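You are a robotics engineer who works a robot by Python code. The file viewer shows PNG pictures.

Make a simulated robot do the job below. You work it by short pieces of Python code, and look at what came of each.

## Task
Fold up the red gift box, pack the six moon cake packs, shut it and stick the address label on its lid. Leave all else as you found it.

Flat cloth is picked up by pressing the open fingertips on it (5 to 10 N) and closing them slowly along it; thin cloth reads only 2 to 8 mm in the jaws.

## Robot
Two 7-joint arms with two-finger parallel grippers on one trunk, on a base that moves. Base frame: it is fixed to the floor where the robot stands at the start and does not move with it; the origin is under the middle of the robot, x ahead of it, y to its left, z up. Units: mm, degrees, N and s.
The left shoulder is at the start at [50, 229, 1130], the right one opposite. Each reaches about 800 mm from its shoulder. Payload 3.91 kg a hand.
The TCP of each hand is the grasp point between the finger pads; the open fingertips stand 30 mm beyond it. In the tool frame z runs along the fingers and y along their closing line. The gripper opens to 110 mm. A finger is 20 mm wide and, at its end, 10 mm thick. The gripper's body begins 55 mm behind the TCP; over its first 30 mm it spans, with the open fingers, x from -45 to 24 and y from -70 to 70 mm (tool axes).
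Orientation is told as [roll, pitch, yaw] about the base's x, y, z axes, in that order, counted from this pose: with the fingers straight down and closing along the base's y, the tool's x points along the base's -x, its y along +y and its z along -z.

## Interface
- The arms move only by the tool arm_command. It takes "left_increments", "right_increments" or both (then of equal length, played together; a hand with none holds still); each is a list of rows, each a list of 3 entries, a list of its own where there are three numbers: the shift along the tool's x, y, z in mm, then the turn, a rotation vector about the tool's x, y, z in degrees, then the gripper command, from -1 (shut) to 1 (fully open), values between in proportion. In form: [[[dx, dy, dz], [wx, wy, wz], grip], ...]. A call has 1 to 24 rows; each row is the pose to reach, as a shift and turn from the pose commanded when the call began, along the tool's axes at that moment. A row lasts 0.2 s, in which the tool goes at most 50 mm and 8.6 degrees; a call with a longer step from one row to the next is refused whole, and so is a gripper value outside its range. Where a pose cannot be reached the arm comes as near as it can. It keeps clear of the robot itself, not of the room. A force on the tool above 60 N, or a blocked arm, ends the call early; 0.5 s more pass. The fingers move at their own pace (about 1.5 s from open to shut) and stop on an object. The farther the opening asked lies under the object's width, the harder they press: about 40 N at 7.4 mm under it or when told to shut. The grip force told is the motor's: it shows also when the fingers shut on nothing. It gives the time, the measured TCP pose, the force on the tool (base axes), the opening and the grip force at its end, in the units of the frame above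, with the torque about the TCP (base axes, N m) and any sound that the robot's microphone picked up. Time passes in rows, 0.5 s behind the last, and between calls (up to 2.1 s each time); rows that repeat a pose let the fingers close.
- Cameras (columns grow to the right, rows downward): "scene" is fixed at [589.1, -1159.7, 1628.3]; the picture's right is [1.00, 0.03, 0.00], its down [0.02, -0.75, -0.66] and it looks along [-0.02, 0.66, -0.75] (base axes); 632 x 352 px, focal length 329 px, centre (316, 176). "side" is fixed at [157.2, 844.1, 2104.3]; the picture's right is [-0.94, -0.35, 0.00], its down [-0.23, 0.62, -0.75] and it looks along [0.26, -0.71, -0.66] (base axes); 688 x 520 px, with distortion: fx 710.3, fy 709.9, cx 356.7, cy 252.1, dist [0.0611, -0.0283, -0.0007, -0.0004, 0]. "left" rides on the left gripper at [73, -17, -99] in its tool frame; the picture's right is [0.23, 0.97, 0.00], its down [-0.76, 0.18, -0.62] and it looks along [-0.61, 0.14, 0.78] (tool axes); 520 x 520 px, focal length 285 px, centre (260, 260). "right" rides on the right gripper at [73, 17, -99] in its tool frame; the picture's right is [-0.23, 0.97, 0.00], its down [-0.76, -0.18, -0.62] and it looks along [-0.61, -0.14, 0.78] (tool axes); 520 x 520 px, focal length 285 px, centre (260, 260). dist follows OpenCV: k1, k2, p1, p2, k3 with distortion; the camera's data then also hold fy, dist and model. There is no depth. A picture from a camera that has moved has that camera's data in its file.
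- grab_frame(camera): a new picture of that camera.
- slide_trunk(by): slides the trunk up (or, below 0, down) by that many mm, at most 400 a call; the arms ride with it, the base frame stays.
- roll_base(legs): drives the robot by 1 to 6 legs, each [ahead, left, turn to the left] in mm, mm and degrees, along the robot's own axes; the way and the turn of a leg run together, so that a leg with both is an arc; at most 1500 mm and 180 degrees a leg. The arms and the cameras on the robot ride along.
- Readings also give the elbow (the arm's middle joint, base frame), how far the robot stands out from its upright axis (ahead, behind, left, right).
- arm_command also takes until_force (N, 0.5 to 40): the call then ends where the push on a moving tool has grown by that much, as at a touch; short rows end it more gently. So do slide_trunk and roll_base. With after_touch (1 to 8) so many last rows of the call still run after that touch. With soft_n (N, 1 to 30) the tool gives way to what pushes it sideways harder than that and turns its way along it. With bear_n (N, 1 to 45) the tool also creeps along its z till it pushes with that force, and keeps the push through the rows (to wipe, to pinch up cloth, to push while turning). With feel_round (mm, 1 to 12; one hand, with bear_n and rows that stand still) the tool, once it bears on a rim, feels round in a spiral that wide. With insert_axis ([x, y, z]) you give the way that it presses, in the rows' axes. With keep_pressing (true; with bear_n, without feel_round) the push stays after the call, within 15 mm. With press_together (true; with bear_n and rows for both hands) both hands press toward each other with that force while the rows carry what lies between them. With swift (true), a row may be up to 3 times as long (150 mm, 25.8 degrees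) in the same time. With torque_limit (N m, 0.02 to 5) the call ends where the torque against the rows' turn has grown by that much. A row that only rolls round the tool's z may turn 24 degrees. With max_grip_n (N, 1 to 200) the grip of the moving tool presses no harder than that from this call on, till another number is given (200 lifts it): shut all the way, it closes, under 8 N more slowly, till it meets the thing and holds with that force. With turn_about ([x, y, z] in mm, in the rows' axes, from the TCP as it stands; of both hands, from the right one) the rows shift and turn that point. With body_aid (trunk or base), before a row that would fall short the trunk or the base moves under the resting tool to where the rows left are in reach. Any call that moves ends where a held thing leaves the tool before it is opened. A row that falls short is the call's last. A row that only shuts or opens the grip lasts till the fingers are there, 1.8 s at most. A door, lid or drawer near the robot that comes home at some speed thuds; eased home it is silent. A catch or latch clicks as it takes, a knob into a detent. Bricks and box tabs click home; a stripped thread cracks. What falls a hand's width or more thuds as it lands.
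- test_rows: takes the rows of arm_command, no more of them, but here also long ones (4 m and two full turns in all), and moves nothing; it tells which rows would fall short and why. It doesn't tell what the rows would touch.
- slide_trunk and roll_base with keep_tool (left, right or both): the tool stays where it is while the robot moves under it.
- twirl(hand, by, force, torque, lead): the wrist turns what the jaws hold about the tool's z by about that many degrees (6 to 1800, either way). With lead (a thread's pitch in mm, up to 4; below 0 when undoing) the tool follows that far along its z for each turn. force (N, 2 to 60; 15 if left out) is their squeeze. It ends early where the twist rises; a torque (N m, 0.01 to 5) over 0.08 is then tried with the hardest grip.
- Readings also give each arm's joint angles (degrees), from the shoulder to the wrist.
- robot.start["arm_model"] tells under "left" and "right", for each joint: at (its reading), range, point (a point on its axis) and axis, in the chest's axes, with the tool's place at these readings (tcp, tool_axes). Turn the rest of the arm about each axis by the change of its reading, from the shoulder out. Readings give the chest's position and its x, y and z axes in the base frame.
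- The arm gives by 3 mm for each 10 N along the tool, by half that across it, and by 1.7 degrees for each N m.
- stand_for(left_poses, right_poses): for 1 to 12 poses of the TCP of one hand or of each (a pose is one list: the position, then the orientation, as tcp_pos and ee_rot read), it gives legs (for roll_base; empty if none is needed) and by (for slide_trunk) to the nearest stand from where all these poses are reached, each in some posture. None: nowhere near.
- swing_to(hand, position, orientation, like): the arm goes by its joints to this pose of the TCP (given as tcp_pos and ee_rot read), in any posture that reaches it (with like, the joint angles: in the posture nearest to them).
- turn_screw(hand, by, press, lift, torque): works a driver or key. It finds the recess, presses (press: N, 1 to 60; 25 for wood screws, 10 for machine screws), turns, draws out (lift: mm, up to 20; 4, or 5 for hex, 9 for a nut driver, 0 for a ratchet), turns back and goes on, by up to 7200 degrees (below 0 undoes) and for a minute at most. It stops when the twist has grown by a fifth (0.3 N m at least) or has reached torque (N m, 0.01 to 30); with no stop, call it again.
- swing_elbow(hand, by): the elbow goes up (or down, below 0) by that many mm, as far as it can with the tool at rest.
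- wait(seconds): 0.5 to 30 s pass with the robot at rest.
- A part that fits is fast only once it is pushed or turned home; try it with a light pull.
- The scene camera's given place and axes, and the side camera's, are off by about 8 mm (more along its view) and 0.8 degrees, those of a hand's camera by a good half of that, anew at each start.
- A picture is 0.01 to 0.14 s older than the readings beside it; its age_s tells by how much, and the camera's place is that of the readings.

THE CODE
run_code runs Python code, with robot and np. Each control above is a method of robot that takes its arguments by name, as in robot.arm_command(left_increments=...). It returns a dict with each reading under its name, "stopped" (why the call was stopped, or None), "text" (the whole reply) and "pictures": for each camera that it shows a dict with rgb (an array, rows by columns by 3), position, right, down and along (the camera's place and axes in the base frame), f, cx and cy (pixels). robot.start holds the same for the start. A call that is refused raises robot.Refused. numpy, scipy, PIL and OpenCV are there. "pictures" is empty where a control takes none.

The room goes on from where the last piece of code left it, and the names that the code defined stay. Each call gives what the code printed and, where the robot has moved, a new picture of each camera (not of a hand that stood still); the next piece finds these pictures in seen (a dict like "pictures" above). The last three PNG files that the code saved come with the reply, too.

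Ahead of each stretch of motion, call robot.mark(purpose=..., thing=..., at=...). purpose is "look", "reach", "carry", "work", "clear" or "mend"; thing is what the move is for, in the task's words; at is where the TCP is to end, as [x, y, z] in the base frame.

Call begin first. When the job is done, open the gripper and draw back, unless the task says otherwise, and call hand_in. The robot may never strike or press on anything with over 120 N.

Request:
begin()

```text
The code runs in /workdir/runs/start0.
time_s: 0.0
left_tcp_pos: [410.3, -67.5, 1112.3]
left_ee_rot: [0.0, 0.0, 0.0]
left_force: [-0.5, 0.3, 0.3]
left_ft_torque: [-0.02, 0.01, -0.04]
left_finger_gap: 110.2
left_finger_force: 0.1
left_joint angles: [103.6, 0.1, -74.5, 78.2, -79.2, 107.6, -98.3]
left_elbow: [348.8, 208.3, 1206.7]
right_tcp_pos: [298.7, -455.0, 1096.3]
right_ee_rot: [-0.1, 0.0, 0.0]
right_force: [0.6, 0.1, -0.9]
right_ft_torque: [-0.01, 0.03, 0.01]
right_finger_gap: 109.6
right_finger_force: 0.0
right_joint angles: [31.7, 111.0, -15.0, 113.0, 113.9, -99.2, 16.5]
right_elbow: [11.7, -520.0, 1228.2]
trunk travel left (down, up): [-350.0, 153.0]
robot x, y, heading: [0.4, -2.8, 0.1]
stands out: [456.0, 295.0, 295.0, 586.0]
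chest position: [-0.5, 0.8, 1129.3]
chest axes: [[1.0, 0.0, 0.0], [0.0, 1.0, 0.0], [0.0, 0.0, 1.0]]
at 0 s; pictures: scene, right, left, side
```

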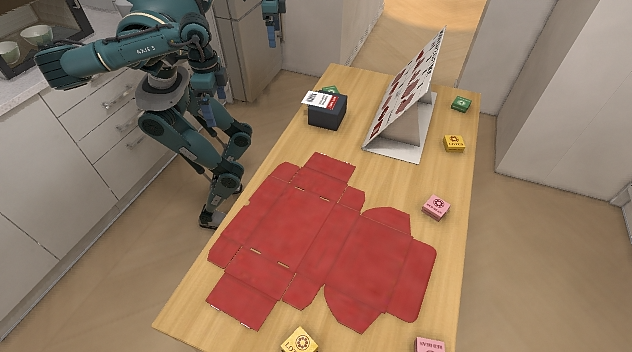

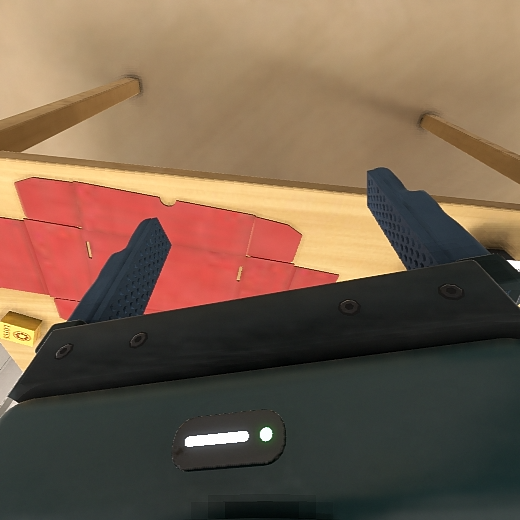

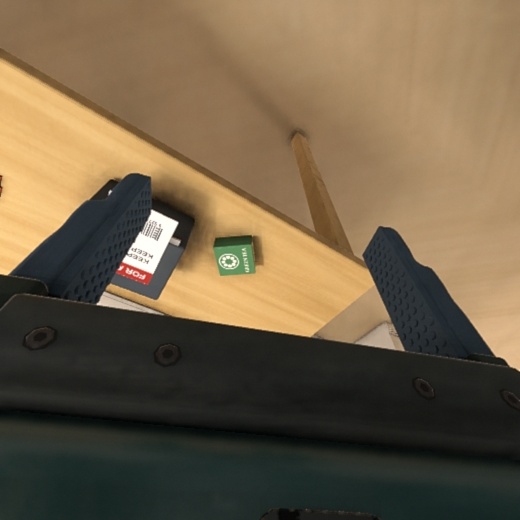

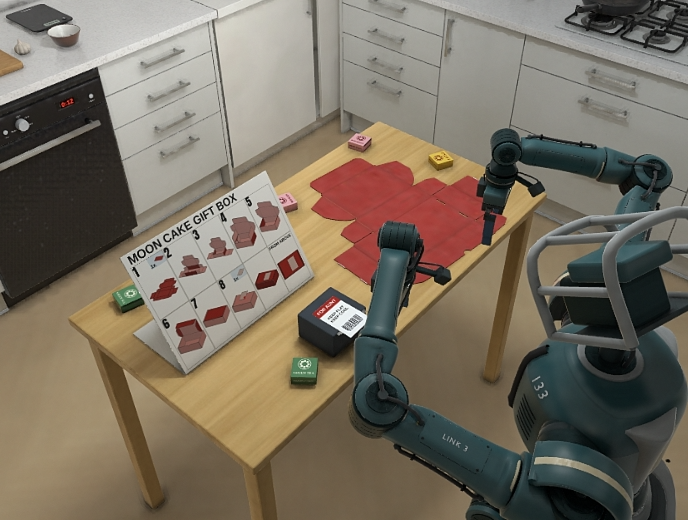

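```python
from PIL import Image
import cv2, os
print(os.getcwd())
S=robot.start
print(S.keys())
P=S['pictures']
for k,v in P.items():
    print(k,{a:(b if a!='rgb' else b.shape) for a,b in v.items()})
def crop(img,box,s,name):
    im=Image.fromarray(img).crop(box)
    im=im.resize((int(im.width*s),int(im.height*s)),Image.LANCZOS); im.save(name)
crop(P['side']['rgb'],(110,160,330,385),5,'a.png')
crop(P['scene']['rgb'],(190,130,470,352),4.5,'b.png')
crop(P['side']['rgb'],(290,120,540,330),5,'c.png')
print(S['arm_model'])
```

```text
/workdir/runs/start0
dict_keys(['stopped', 'text', 'time_s', 'left_tcp_pos', 'left_ee_rot', 'left_force', 'left_ft_torque', 'left_finger_gap', 'left_finger_force', 'left_joint angles', 'left_elbow', 'right_tcp_pos', 'right_ee_rot', 'right_force', 'right_ft_torque', 'right_finger_gap', 'right_finger_force', 'right_joint angles', 'right_elbow', 'trunk travel left (down, up)', 'robot x, y, heading', 'stands out', 'chest position', 'chest axes', 'pictures', 'arm_model'])
scene {'position': array([  589.1, -1159.7,  1628.3]), 'right': array([0.9996, 0.0272, 0.    ]), 'down': array([ 0.0204, -0.7489, -0.6623]), 'along': array([-0.018 ,  0.6621, -0.7492]), 'f': 329.4, 'cx': 316.0, 'cy': 176.0, 'age_s': 0.086, 'rgb': (352, 632, 3)}
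right {'position': array([ 224.1, -436. , 1195.6]), 'right': array([ 0.2265,  0.9741, -0.002 ]), 'down': array([ 0.7615, -0.1757,  0.624 ]), 'along': array([ 0.6075, -0.1428, -0.7814]), 'f': 284.7, 'cx': 260.0, 'cy': 260.0, 'age_s': 0.096, 'rgb': (520, 520, 3)}
left {'position': array([ 337.8,  -84.8, 1211.2]), 'right': array([-0.2266,  0.974 ,  0.0011]), 'down': array([0.7622, 0.1766, 0.6228]), 'along': array([ 0.6064,  0.142 , -0.7824]), 'f': 284.7, 'cx': 260.0, 'cy': 260.0, 'age_s': 0.095, 'rgb': (520, 520, 3)}
side {'position': array([ 157.2,  844.1, 2104.3]), 'right': array([-0.9383, -0.3459,  0.    ]), 'down': array([-0.2276,  0.6174, -0.753 ]), 'along': array([ 0.2604, -0.7066, -0.658 ]), 'f': 710.3, 'cx': 356.7, 'cy': 252.1, 'fy': 709.9, 'dist': array([ 0.0611, -0.0283, -0.0007, -0.0004,  0.    ]), 'model': 'radial', 'age_s': 0.105, 'rgb': (520, 688, 3)}
{'left': {'at': [103.64, 0.09, -74.53, 78.21, -79.25, 107.59, -98.34], 'range': [[-66.0, 170.0], [-23.0, 147.0], [-147.0, 147.0], [2.0, 144.0], [-164.0, 164.0], [-115.0, 115.0], [-172.0, 172.0]], 'point': [[50.0, 164.6, 0.0], [50.0, 229.0, 0.0], [140.4, 229.1, 21.9], [350.0, 210.2, 78.3], [382.6, 123.6, 110.9], [410.8, -68.8, 172.5], [410.8, -68.8, 117.5]], 'axis': [[0.0, -1.0, 0.0], [-0.2358, 0.0, 0.9718], [-0.9718, -0.0015, -0.2358], [0.2277, -0.2667, -0.9365], [-0.1384, 0.9431, -0.3022], [0.9894, 0.1451, 0.0], [0.0, 0.0, 1.0]], 'slides': [False, False, False, False, False, False, False], 'tcp': [410.8, -68.8, -17.5], 'tool_axes': [[-1.0, -0.0002, 0.0], [-0.0002, 1.0, 0.0], [0.0, 0.0, -1.0]]}, 'right': {'at': [31.74, 111.01, -14.97, 113.04, 113.86, -99.19, 16.49], 'range': [[-66.0, 170.0], [-23.0, 147.0], [-147.0, 147.0], [2.0, 144.0], [-164.0, 164.0], [-115.0, 115.0], [-172.0, 172.0]], 'point': [[50.0, -164.6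, 0.0], [50.0, -229.0, 0.0], [32.5, -315.8, 28.4], [10.5, -520.2, 100.6], [105.3, -511.2, 123.9], [298.4, -454.1, 156.5], [298.4, -454.1, 101.5]], 'axis': [[0.0, -1.0, 0.0], [-0.8504, 0.0, -0.5261], [-0.1886, -0.9335, 0.3049], [-0.2548, 0.3464, 0.9028], [0.9466, 0.2802, 0.1596], [0.2838, -0.9589, 0.0], [-0.0001, 0.0, -1.0]], 'slides': [False, False, False, False, False, False, False], 'tcp': [298.4, -454.1, -33.5], 'tool_axes': [[-1.0, 0.0, 0.0001], [0.0, 1.0, 0.0], [-0.0001, 0.0, -1.0]]}}
at 0 s; pictures: a.png, b.png, c.png
```

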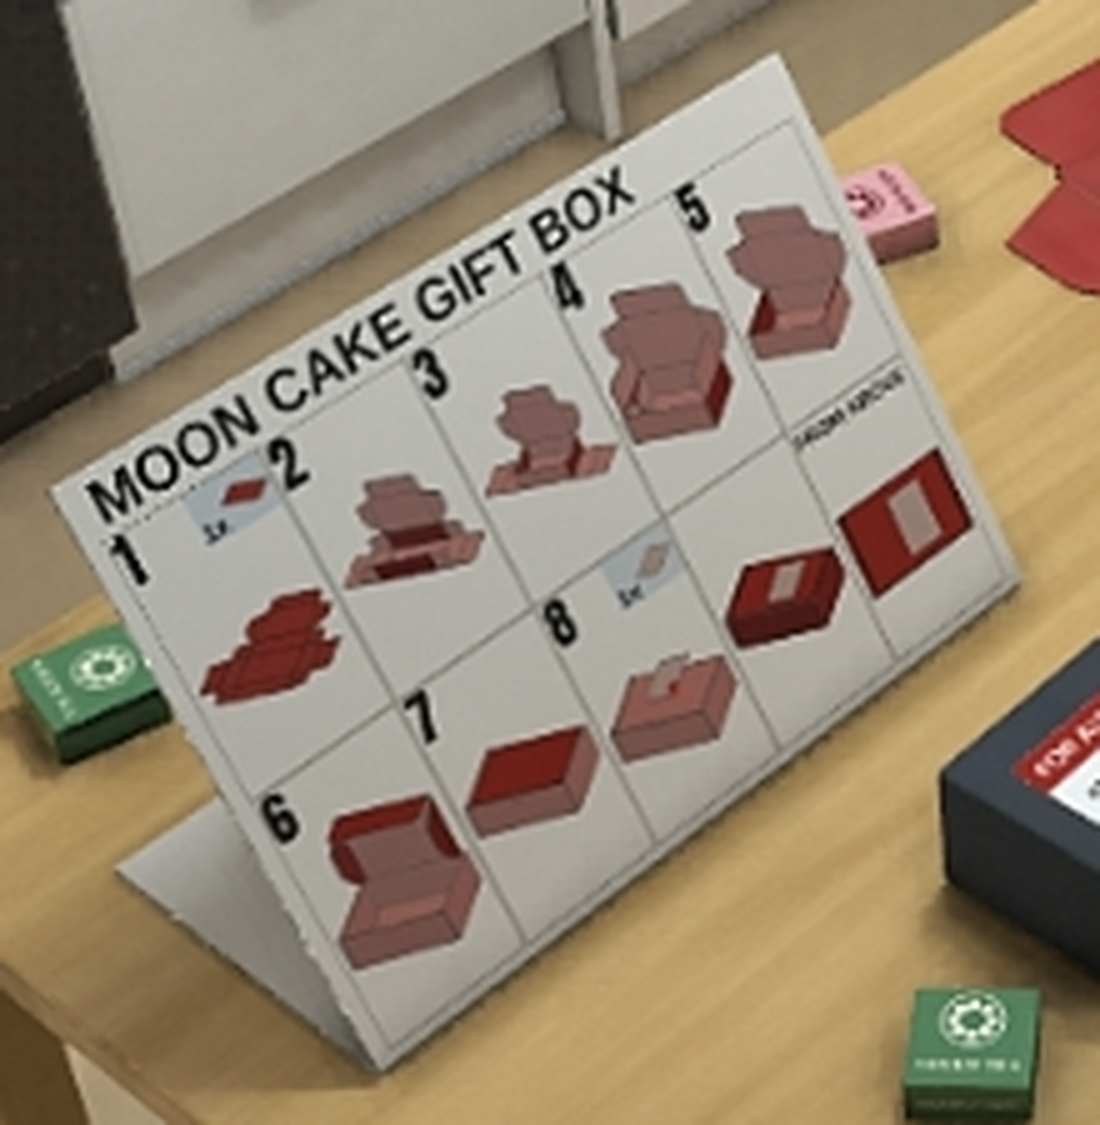

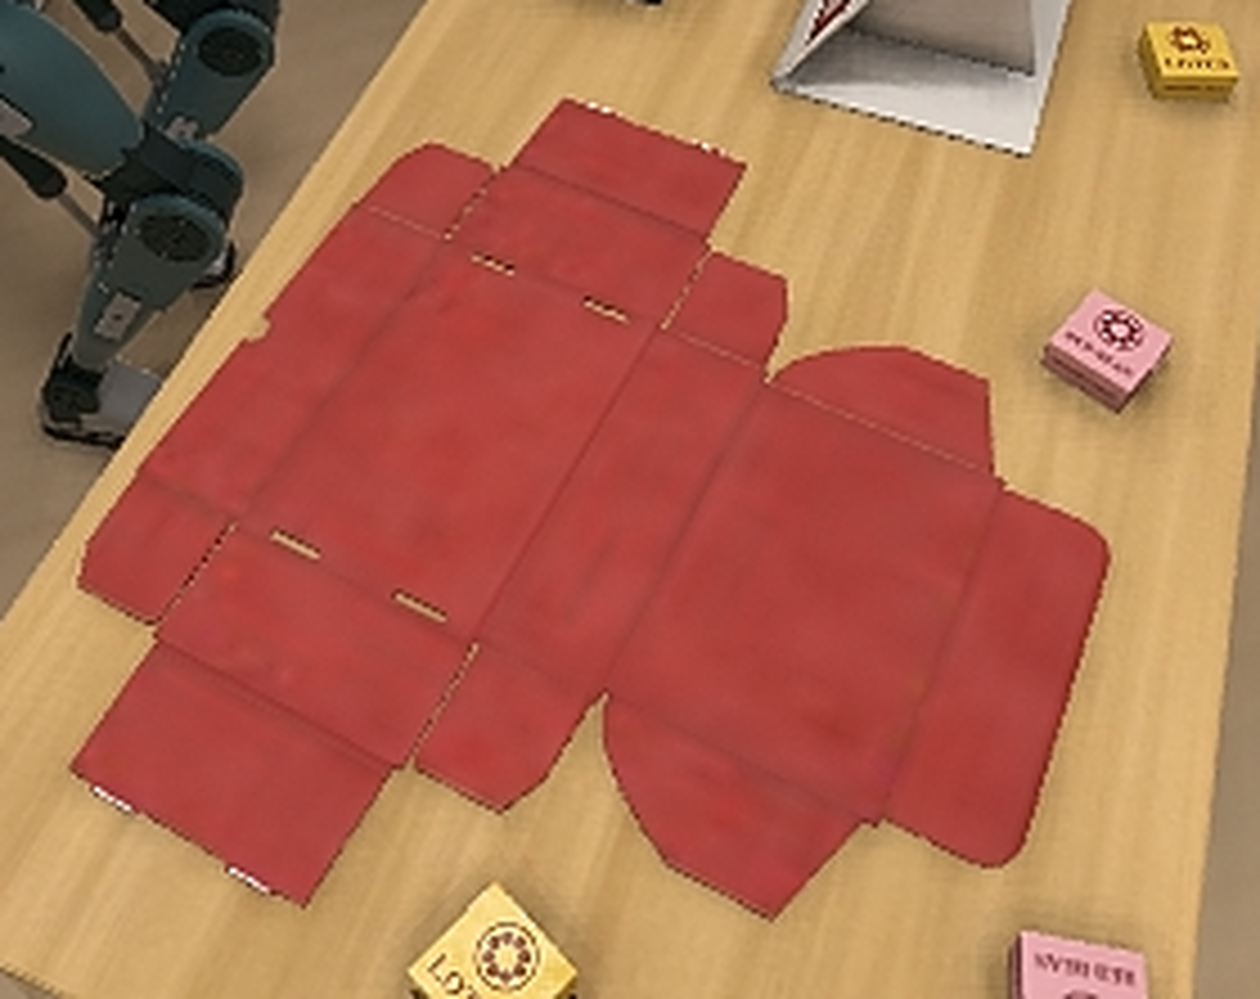

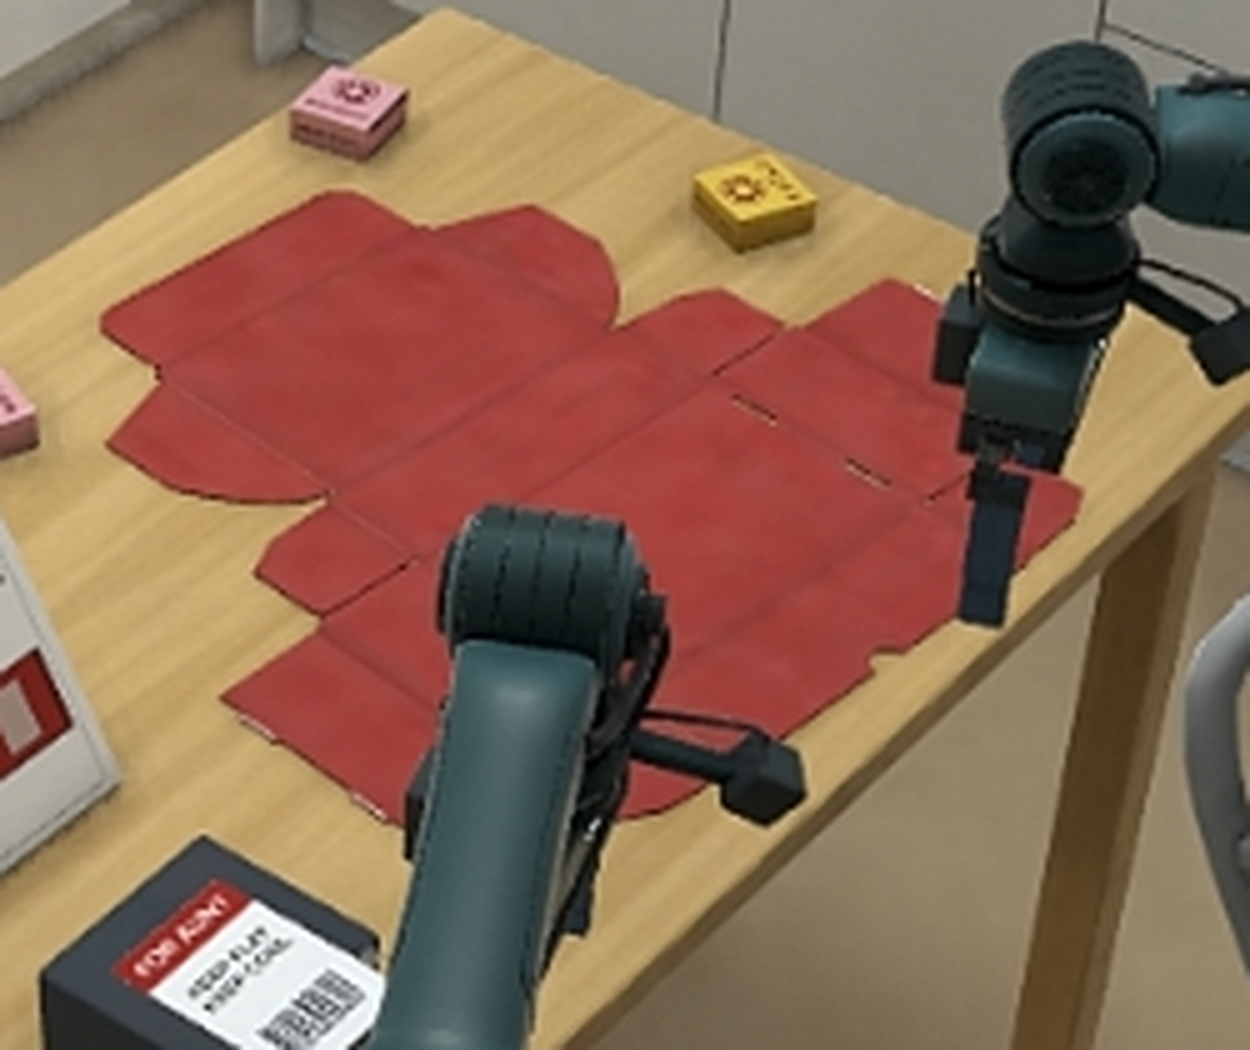

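```python
def avg(cam,n=6):
    fr=[robot.grab_frame(camera=cam)['pictures'][cam] for i in range(n)]
    d=dict(fr[0]); d['rgb']=np.clip(np.mean([f['rgb'].astype(float) for f in fr],0),0,255).astype(np.uint8)
    print(cam,np.std([f['rgb'].astype(float) for f in fr],0).mean())
    return d
r=robot.grab_frame(camera='scene'); print(r['text']); print(r.keys())
A={c:avg(c,4) for c in ['scene','side','left','right']}
def ray(c,u,v):
    x=(u-c['cx'])/c['f']; y=(v-c['cy'])/c.get('fy',c['f'])
    if 'dist' in c:
        K=np.array([[c['f'],0,c['cx']],[0,c['fy'],c['cy']],[0,0,1]])
        x,y=cv2.undistortPoints(np.array([[[u,v]]],float),K,np.array(c['dist']))[0,0]
    d=x*np.array(c['right'])+y*np.array(c['down'])+np.array(c['along'])
    return np.array(c['position'],float),d/np.linalg.norm(d)
def proj(c,p):
    p=np.atleast_2d(np.array(p,float))-c['position']
    x=p@c['right']/(p@c['along']); y=p@c['down']/(p@c['along'])
    if 'dist' in c:
        k1,k2,p1,p2,k3=c['dist']; r2=x*x+y*y; f=1+k1*r2+k2*r2**2+k3*r2**3
        x,y=x*f+2*p1*x*y+p2*(r2+2*x*x), y*f+p1*(r2+2*y*y)+2*p2*x*y
    return np.stack([c['f']*x+c['cx'],c.get('fy',c['f'])*y+c['cy']],1)
def onz(c,u,v,z):
    o,d=ray(c,u,v); return o+d*(z-o[2])/d[2]
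def tri(*obs):
    M=np.zeros((3,3));b=np.zeros(3);R=[]
    for c,u,v in obs:
        o,d=ray(c,u,v);Q=np.eye(3)-np.outer(d,d);M+=Q;b+=Q@o;R.append((o,Q))
    p=np.linalg.solve(M,b)
    return p,[float(np.linalg.norm(Q@(p-o))) for o,Q in R]
crop(A['right']['rgb'],(0,140,360,360),3.5,'a.png')
crop(A['left']['rgb'],(60,150,280,330),5,'b.png')
crop(A['scene']['rgb'],(290,15,490,180),6,'c.png')
```

```text
taken
dict_keys(['stopped', 'text', 'taken', 'pictures'])
scene 0.6085469658189575
side 0.6025503536659088
left 3.046095903966478
right 3.4286749708056523
at 0 s; pictures: a.png, b.png, c.png
```

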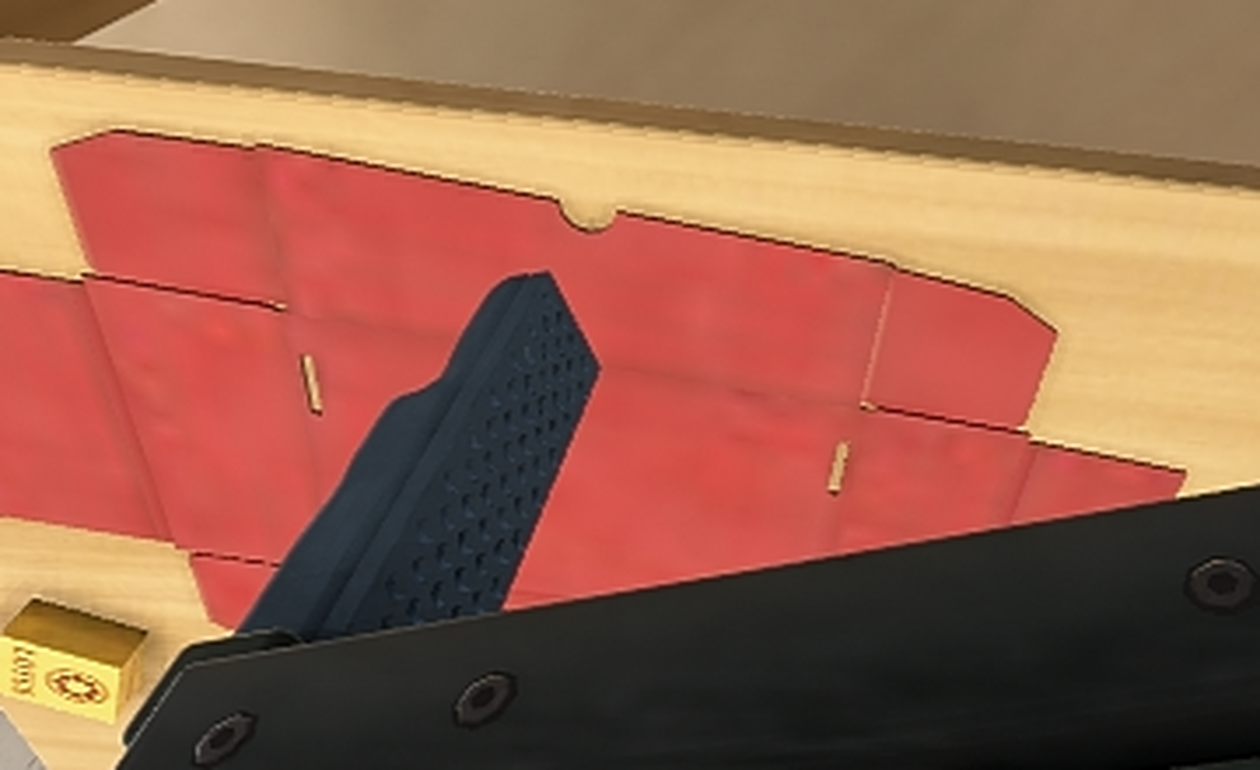

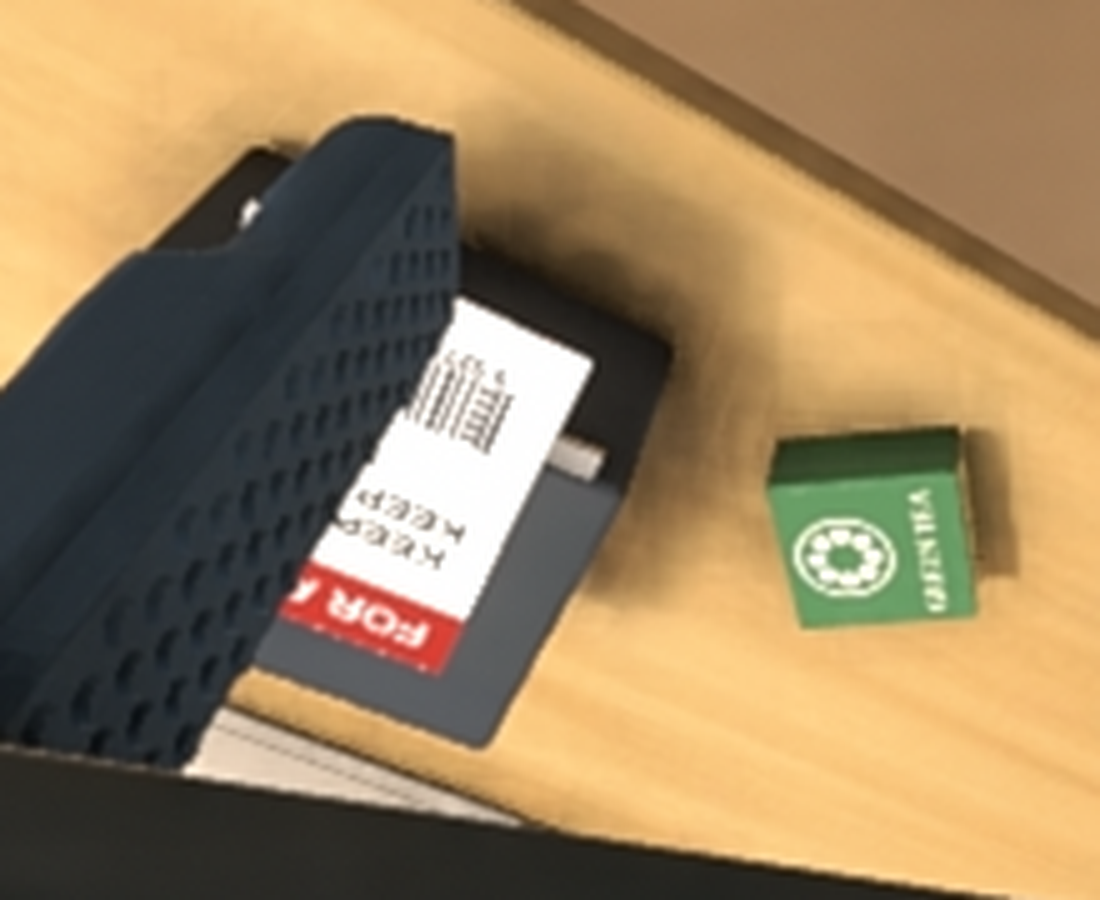

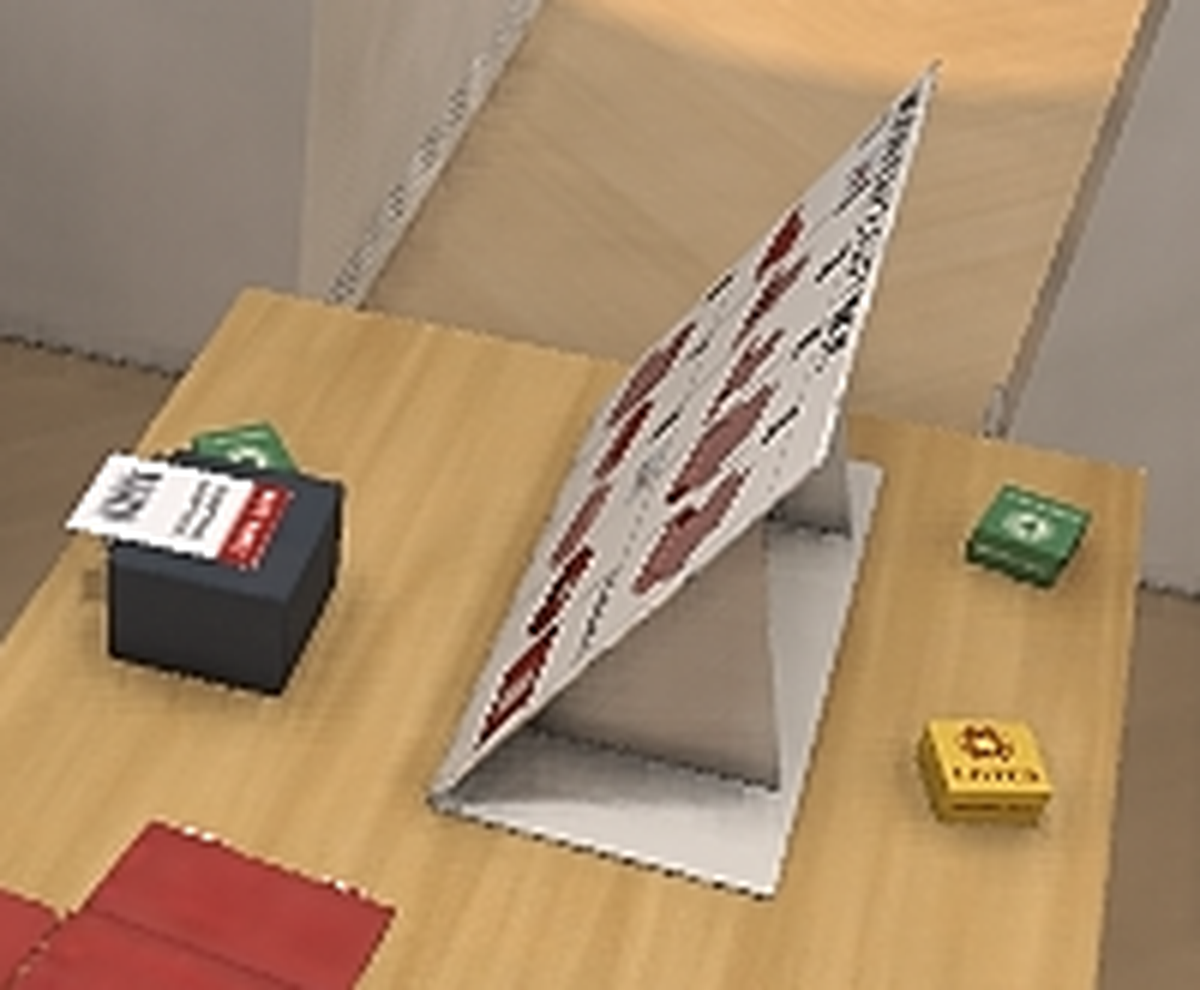

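```python
sc=lambda X,Y:(A['scene'],190+X/4.5,130+Y/4.5)
sd=lambda X,Y:(A['side'],290+X/5,120+Y/5)
rt=lambda X,Y:(A['right'],X/3.5,140+Y/3.5)
C={'slotRF':[sc(296,544),sd(868,472),rt(312,383)],'slotRB':[sc(420,605),sd(755,408)],'slotLF':[sc(493,263),rt(838,467)],
'notch':[sc(270,328),sd(872,657),rt(592,232)],'LinB':[sc(746,163),sd(219,697)],'LinF':[sc(566,98),rt(1186,470)],
'Ldust':[sc(988,379),sd(106,443)],'Rdust':[sc(773,918),sd(534,205)],'RinB':[sc(305,906),sd(889,279)],'earRF':[sc(79,584),sd(1082,490),rt(51,151)]}
for k,v in C.items():
    p,e=tri(*v); print(k,p.round(1),np.round(e,1))
    if len(v)==3:
        for i,j in [(0,1),(0,2),(1,2)]:
            p,e=tri(v[i],v[j]); print('    ',i,j,p.round(1),np.round(e,1))
```

```text
slotRF [ 418.5 -744.2  857.6] [3.  5.6 7.1]
     0 1 [ 421.7 -745.5  862.6] [0.5 0.5]
     0 2 [ 416.8 -742.   852.8] [3.8 3.8]
     1 2 [ 419.5 -751.4  851.6] [6.1 6.1]
slotRB [ 496.8 -781.3  862.9] [0.1 0.1]
slotLF [ 517.1 -533.4  853.5] [7.3 7.3]
notch [ 378.3 -592.6  859.3] [4.4 3.5 7.3]
     0 1 [ 381.8 -591.6  861.8] [0.6 0.6]
     0 2 [ 376.6 -591.7  857.6] [5.7 5.7]
     1 2 [ 378.9 -599.5  851.6] [4.7 4.7]
LinB [ 695.2 -439.7  864.1] [0.9 0.9]
LinF [ 561.5 -374.6  849.7] [10. 10.]
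Ldust [ 836.3 -620.6  863.8] [1. 1.]
Rdust [ 682.2 -939.3  860.7] [0.9 0.9]
RinB [ 455.3 -939.3  859.2] [0.3 0.3]
earRF [ 301.9 -771.7  858.6] [0.5 4.3 4.6]
     0 1 [ 304.3 -772.9  861.4] [0.9 0.9]
     0 2 [ 299.6 -770.5  855.6] [1.6 1.6]
     1 2 [ 301.3 -769.3  860.8] [4.4 4.4]
at 0 s; pictures: none, as the robot has not moved
```

```python
from PIL import ImageDraw
def rect(c,z,x0,x1,y0,y1,s,name=None,grid=100,O=np.zeros(2),ang=0):
    # picture: up = +x, left = +y (in frame O,ang)
    W=int((y1-y0)*s);H=int((x1-x0)*s)
    yy=y1-(np.arange(W)+.5)/s; xx=x1-(np.arange(H)+.5)/s
    Y,X=np.meshgrid(yy,xx)
    ca,sa=np.cos(np.radians(ang)),np.sin(np.radians(ang))
    uv=proj(c,np.stack([O[0]+ca*X.ravel()-sa*Y.ravel(),O[1]+sa*X.ravel()+ca*Y.ravel(),np.full(X.size,z)],1))-0.5
    im=cv2.remap(c['rgb'],uv[:,0].reshape(H,W).astype(np.float32),uv[:,1].reshape(H,W).astype(np.float32),cv2.INTER_CUBIC)
    im=Image.fromarray(im);d=ImageDraw.Draw(im)
    if grid:
        for x in np.arange(np.ceil(x0/grid)*grid,x1,grid):
            for y in np.arange(np.ceil(y0/grid)*grid,y1,grid):
                u,v=(y1-y)*s,(x1-x)*s
                d.line([u-4,v,u+4,v],fill=(0,255,255));d.line([u,v-4,u,v+4],fill=(0,255,255))
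            d.text((2,(x1-x)*s),str(int(x)),fill=(0,0,255))
        for y in np.arange(np.ceil(y0/grid)*grid,y1,grid): d.text(((y1-y)*s,2),str(int(y)),fill=(0,0,255))
    if name: im.save(name)
    return im
rect(A['scene'],861,150,1300,-1200,400,0.85,'a.png')
rect(A['side'],861,150,1300,-1200,400,0.85,'b.png')
```

```text
at 0 s; pictures: a.png, b.png
```

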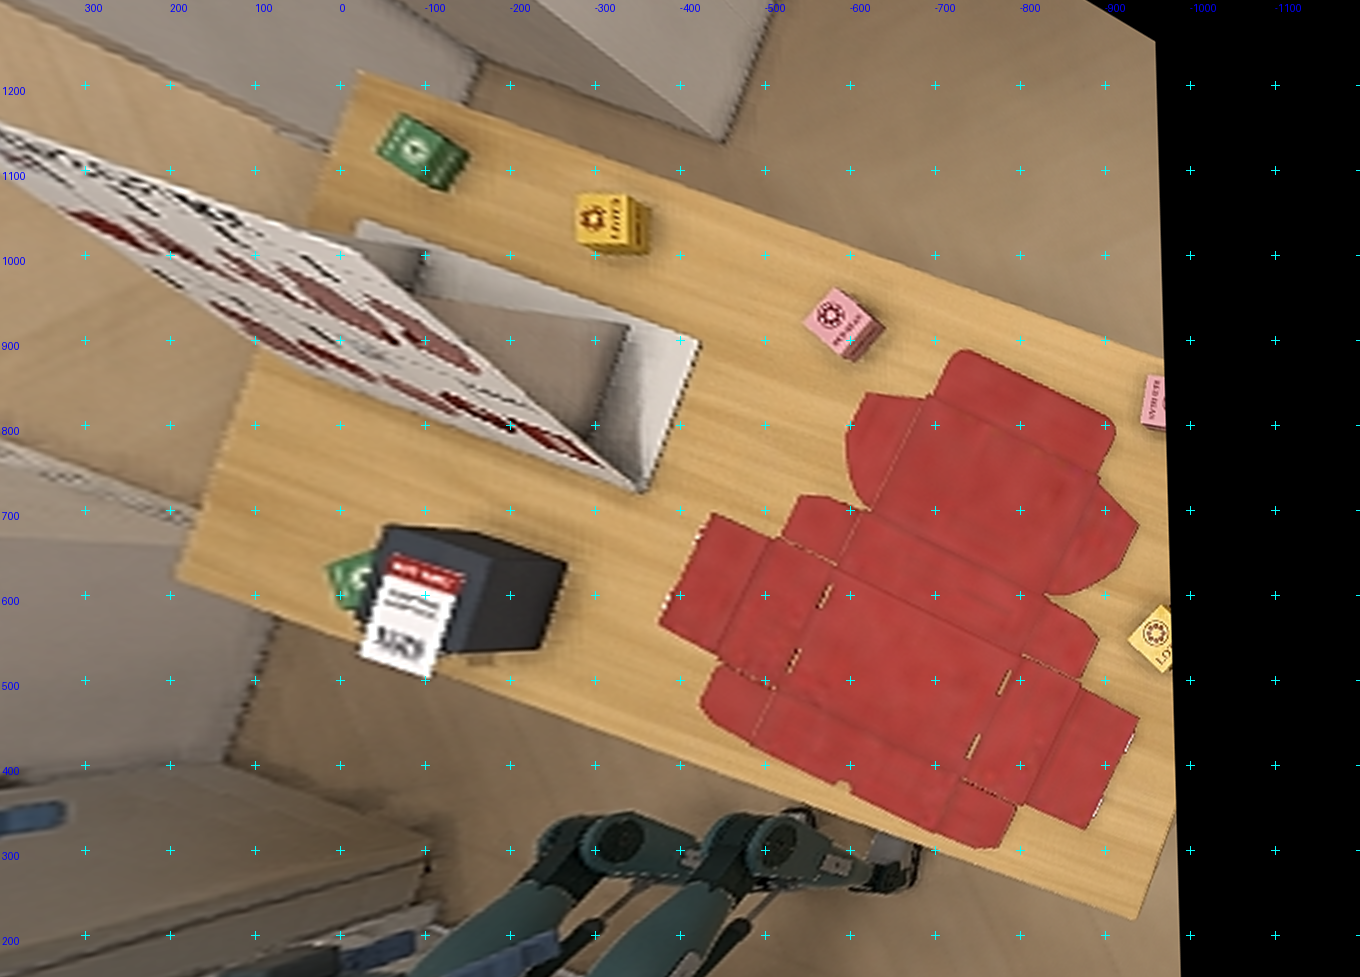

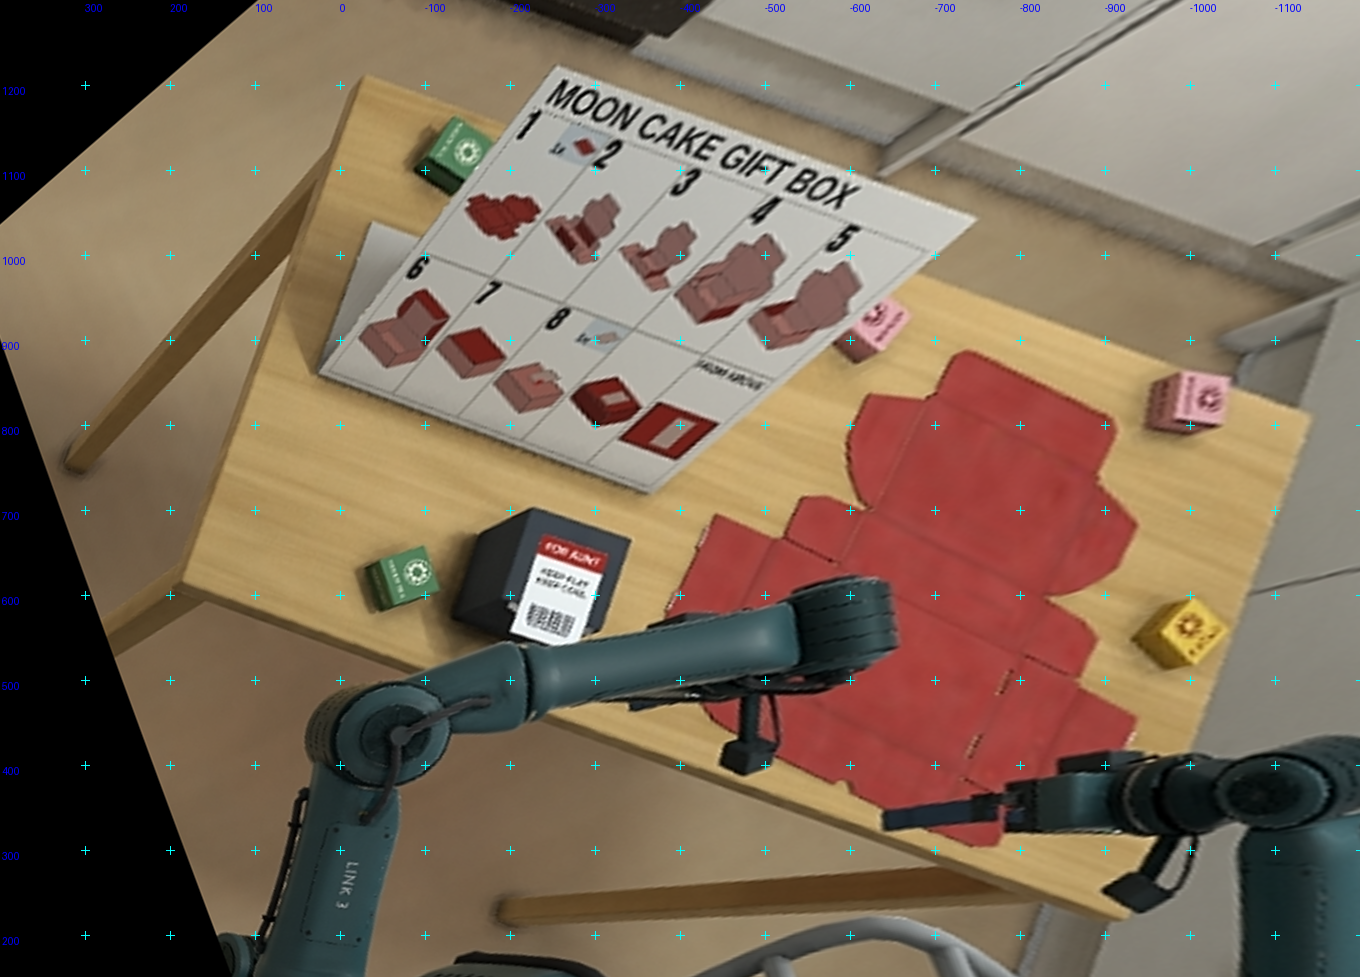

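```python
O=np.array([506.,-656.]);ANG=-25.3
rect(A['scene'],861,-180,420,-320,320,2,'a.png',grid=50,O=O,ang=ANG)
rect(A['side'],861,-180,420,-320,320,2,'b.png',grid=50,O=O,ang=ANG)
rect(A['right'],858,-180,120,-320,320,2,'c.png',grid=50,O=O,ang=ANG)
```

```text
at 0 s; pictures: a.png, b.png, c.png
```

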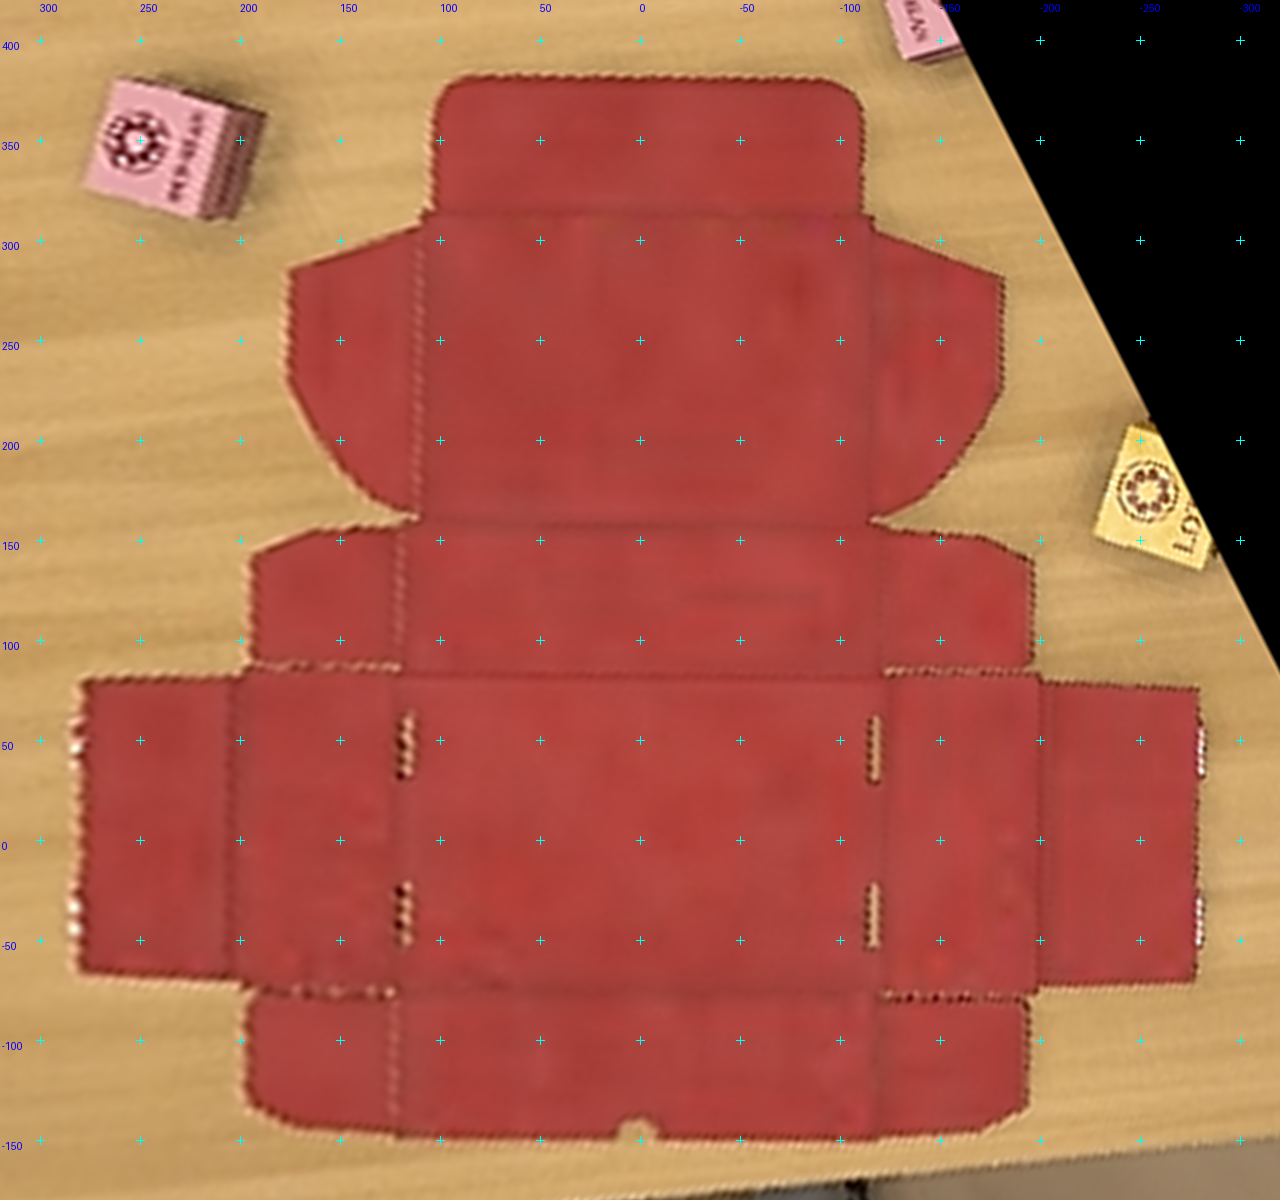

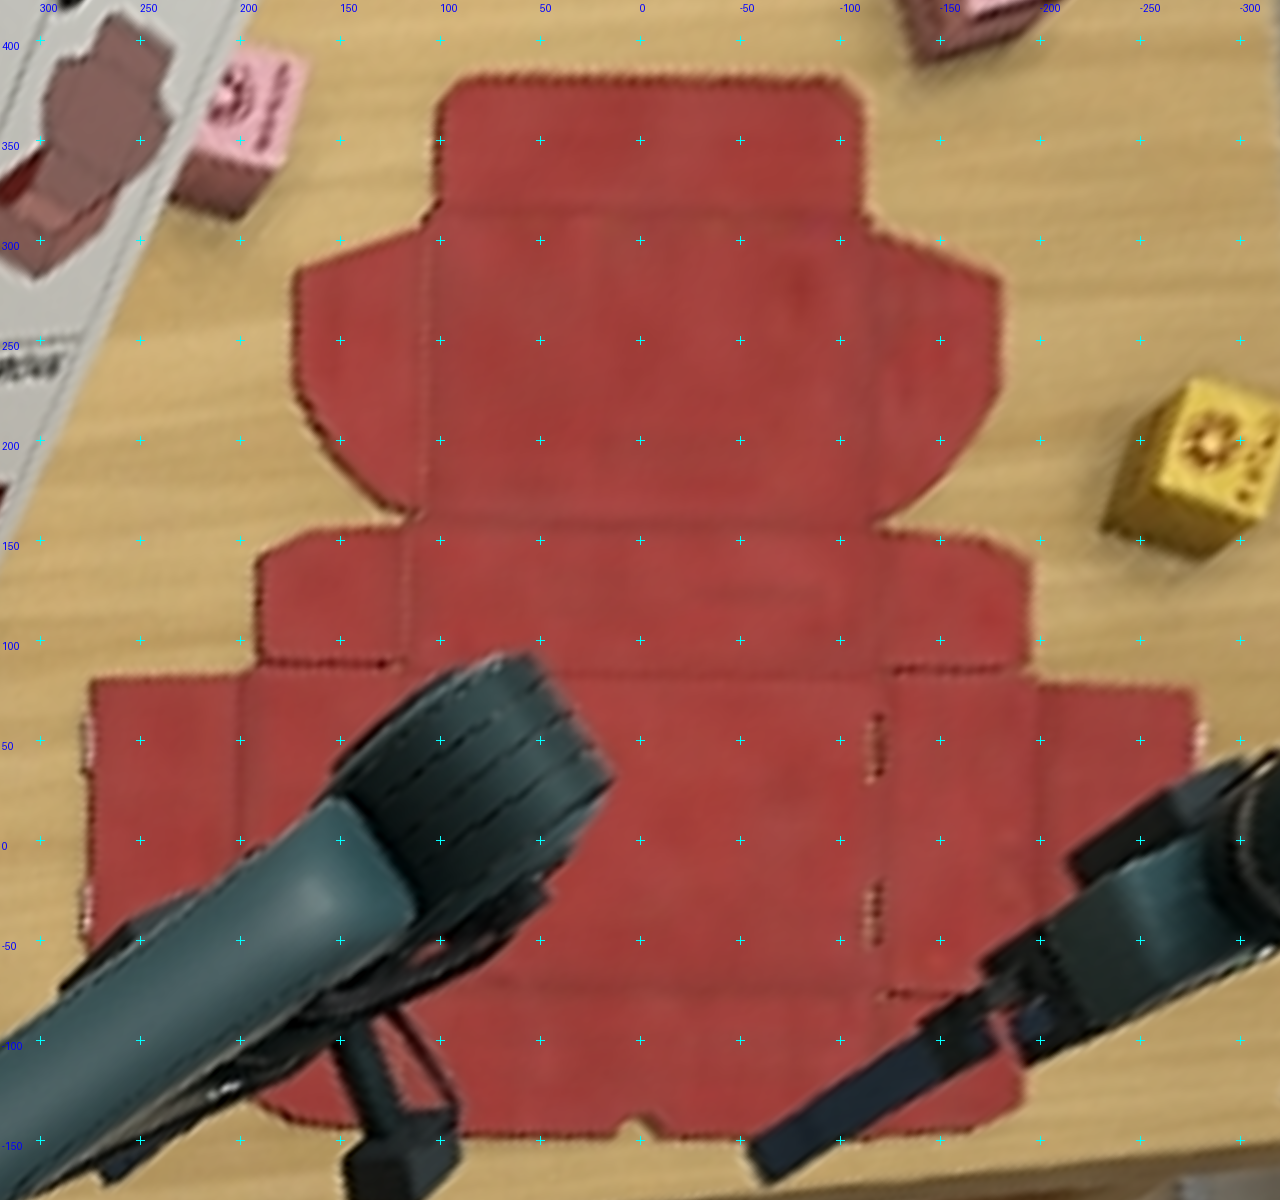

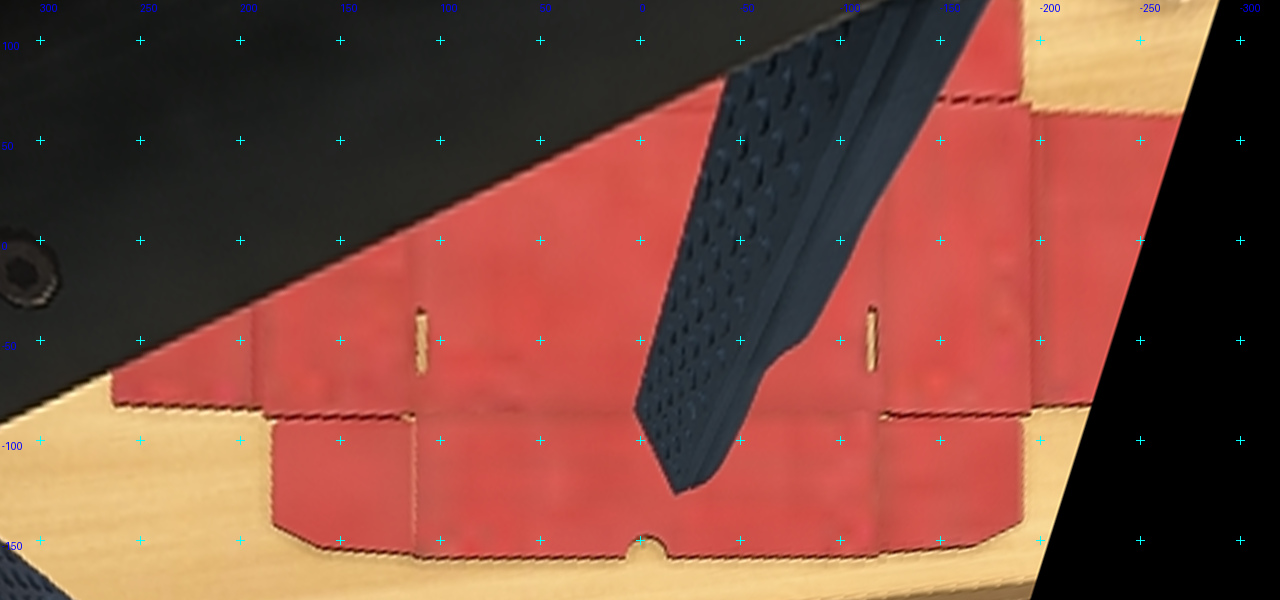

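```python
TO=np.array([220.,-935.]);TA=-19.5
rect(A['scene'],0,-1400,2000,-1000,2800,0.33,'a.png',grid=200,O=TO,ang=TA)
rect(A['side'],0,-1400,2000,-1200,2600,0.33,'b.png',grid=200,O=TO,ang=TA)
crop(A['scene']['rgb'],(20,0,320,250),4,'c.png')
```

```text
at 0 s; pictures: a.png, b.png, c.png
```

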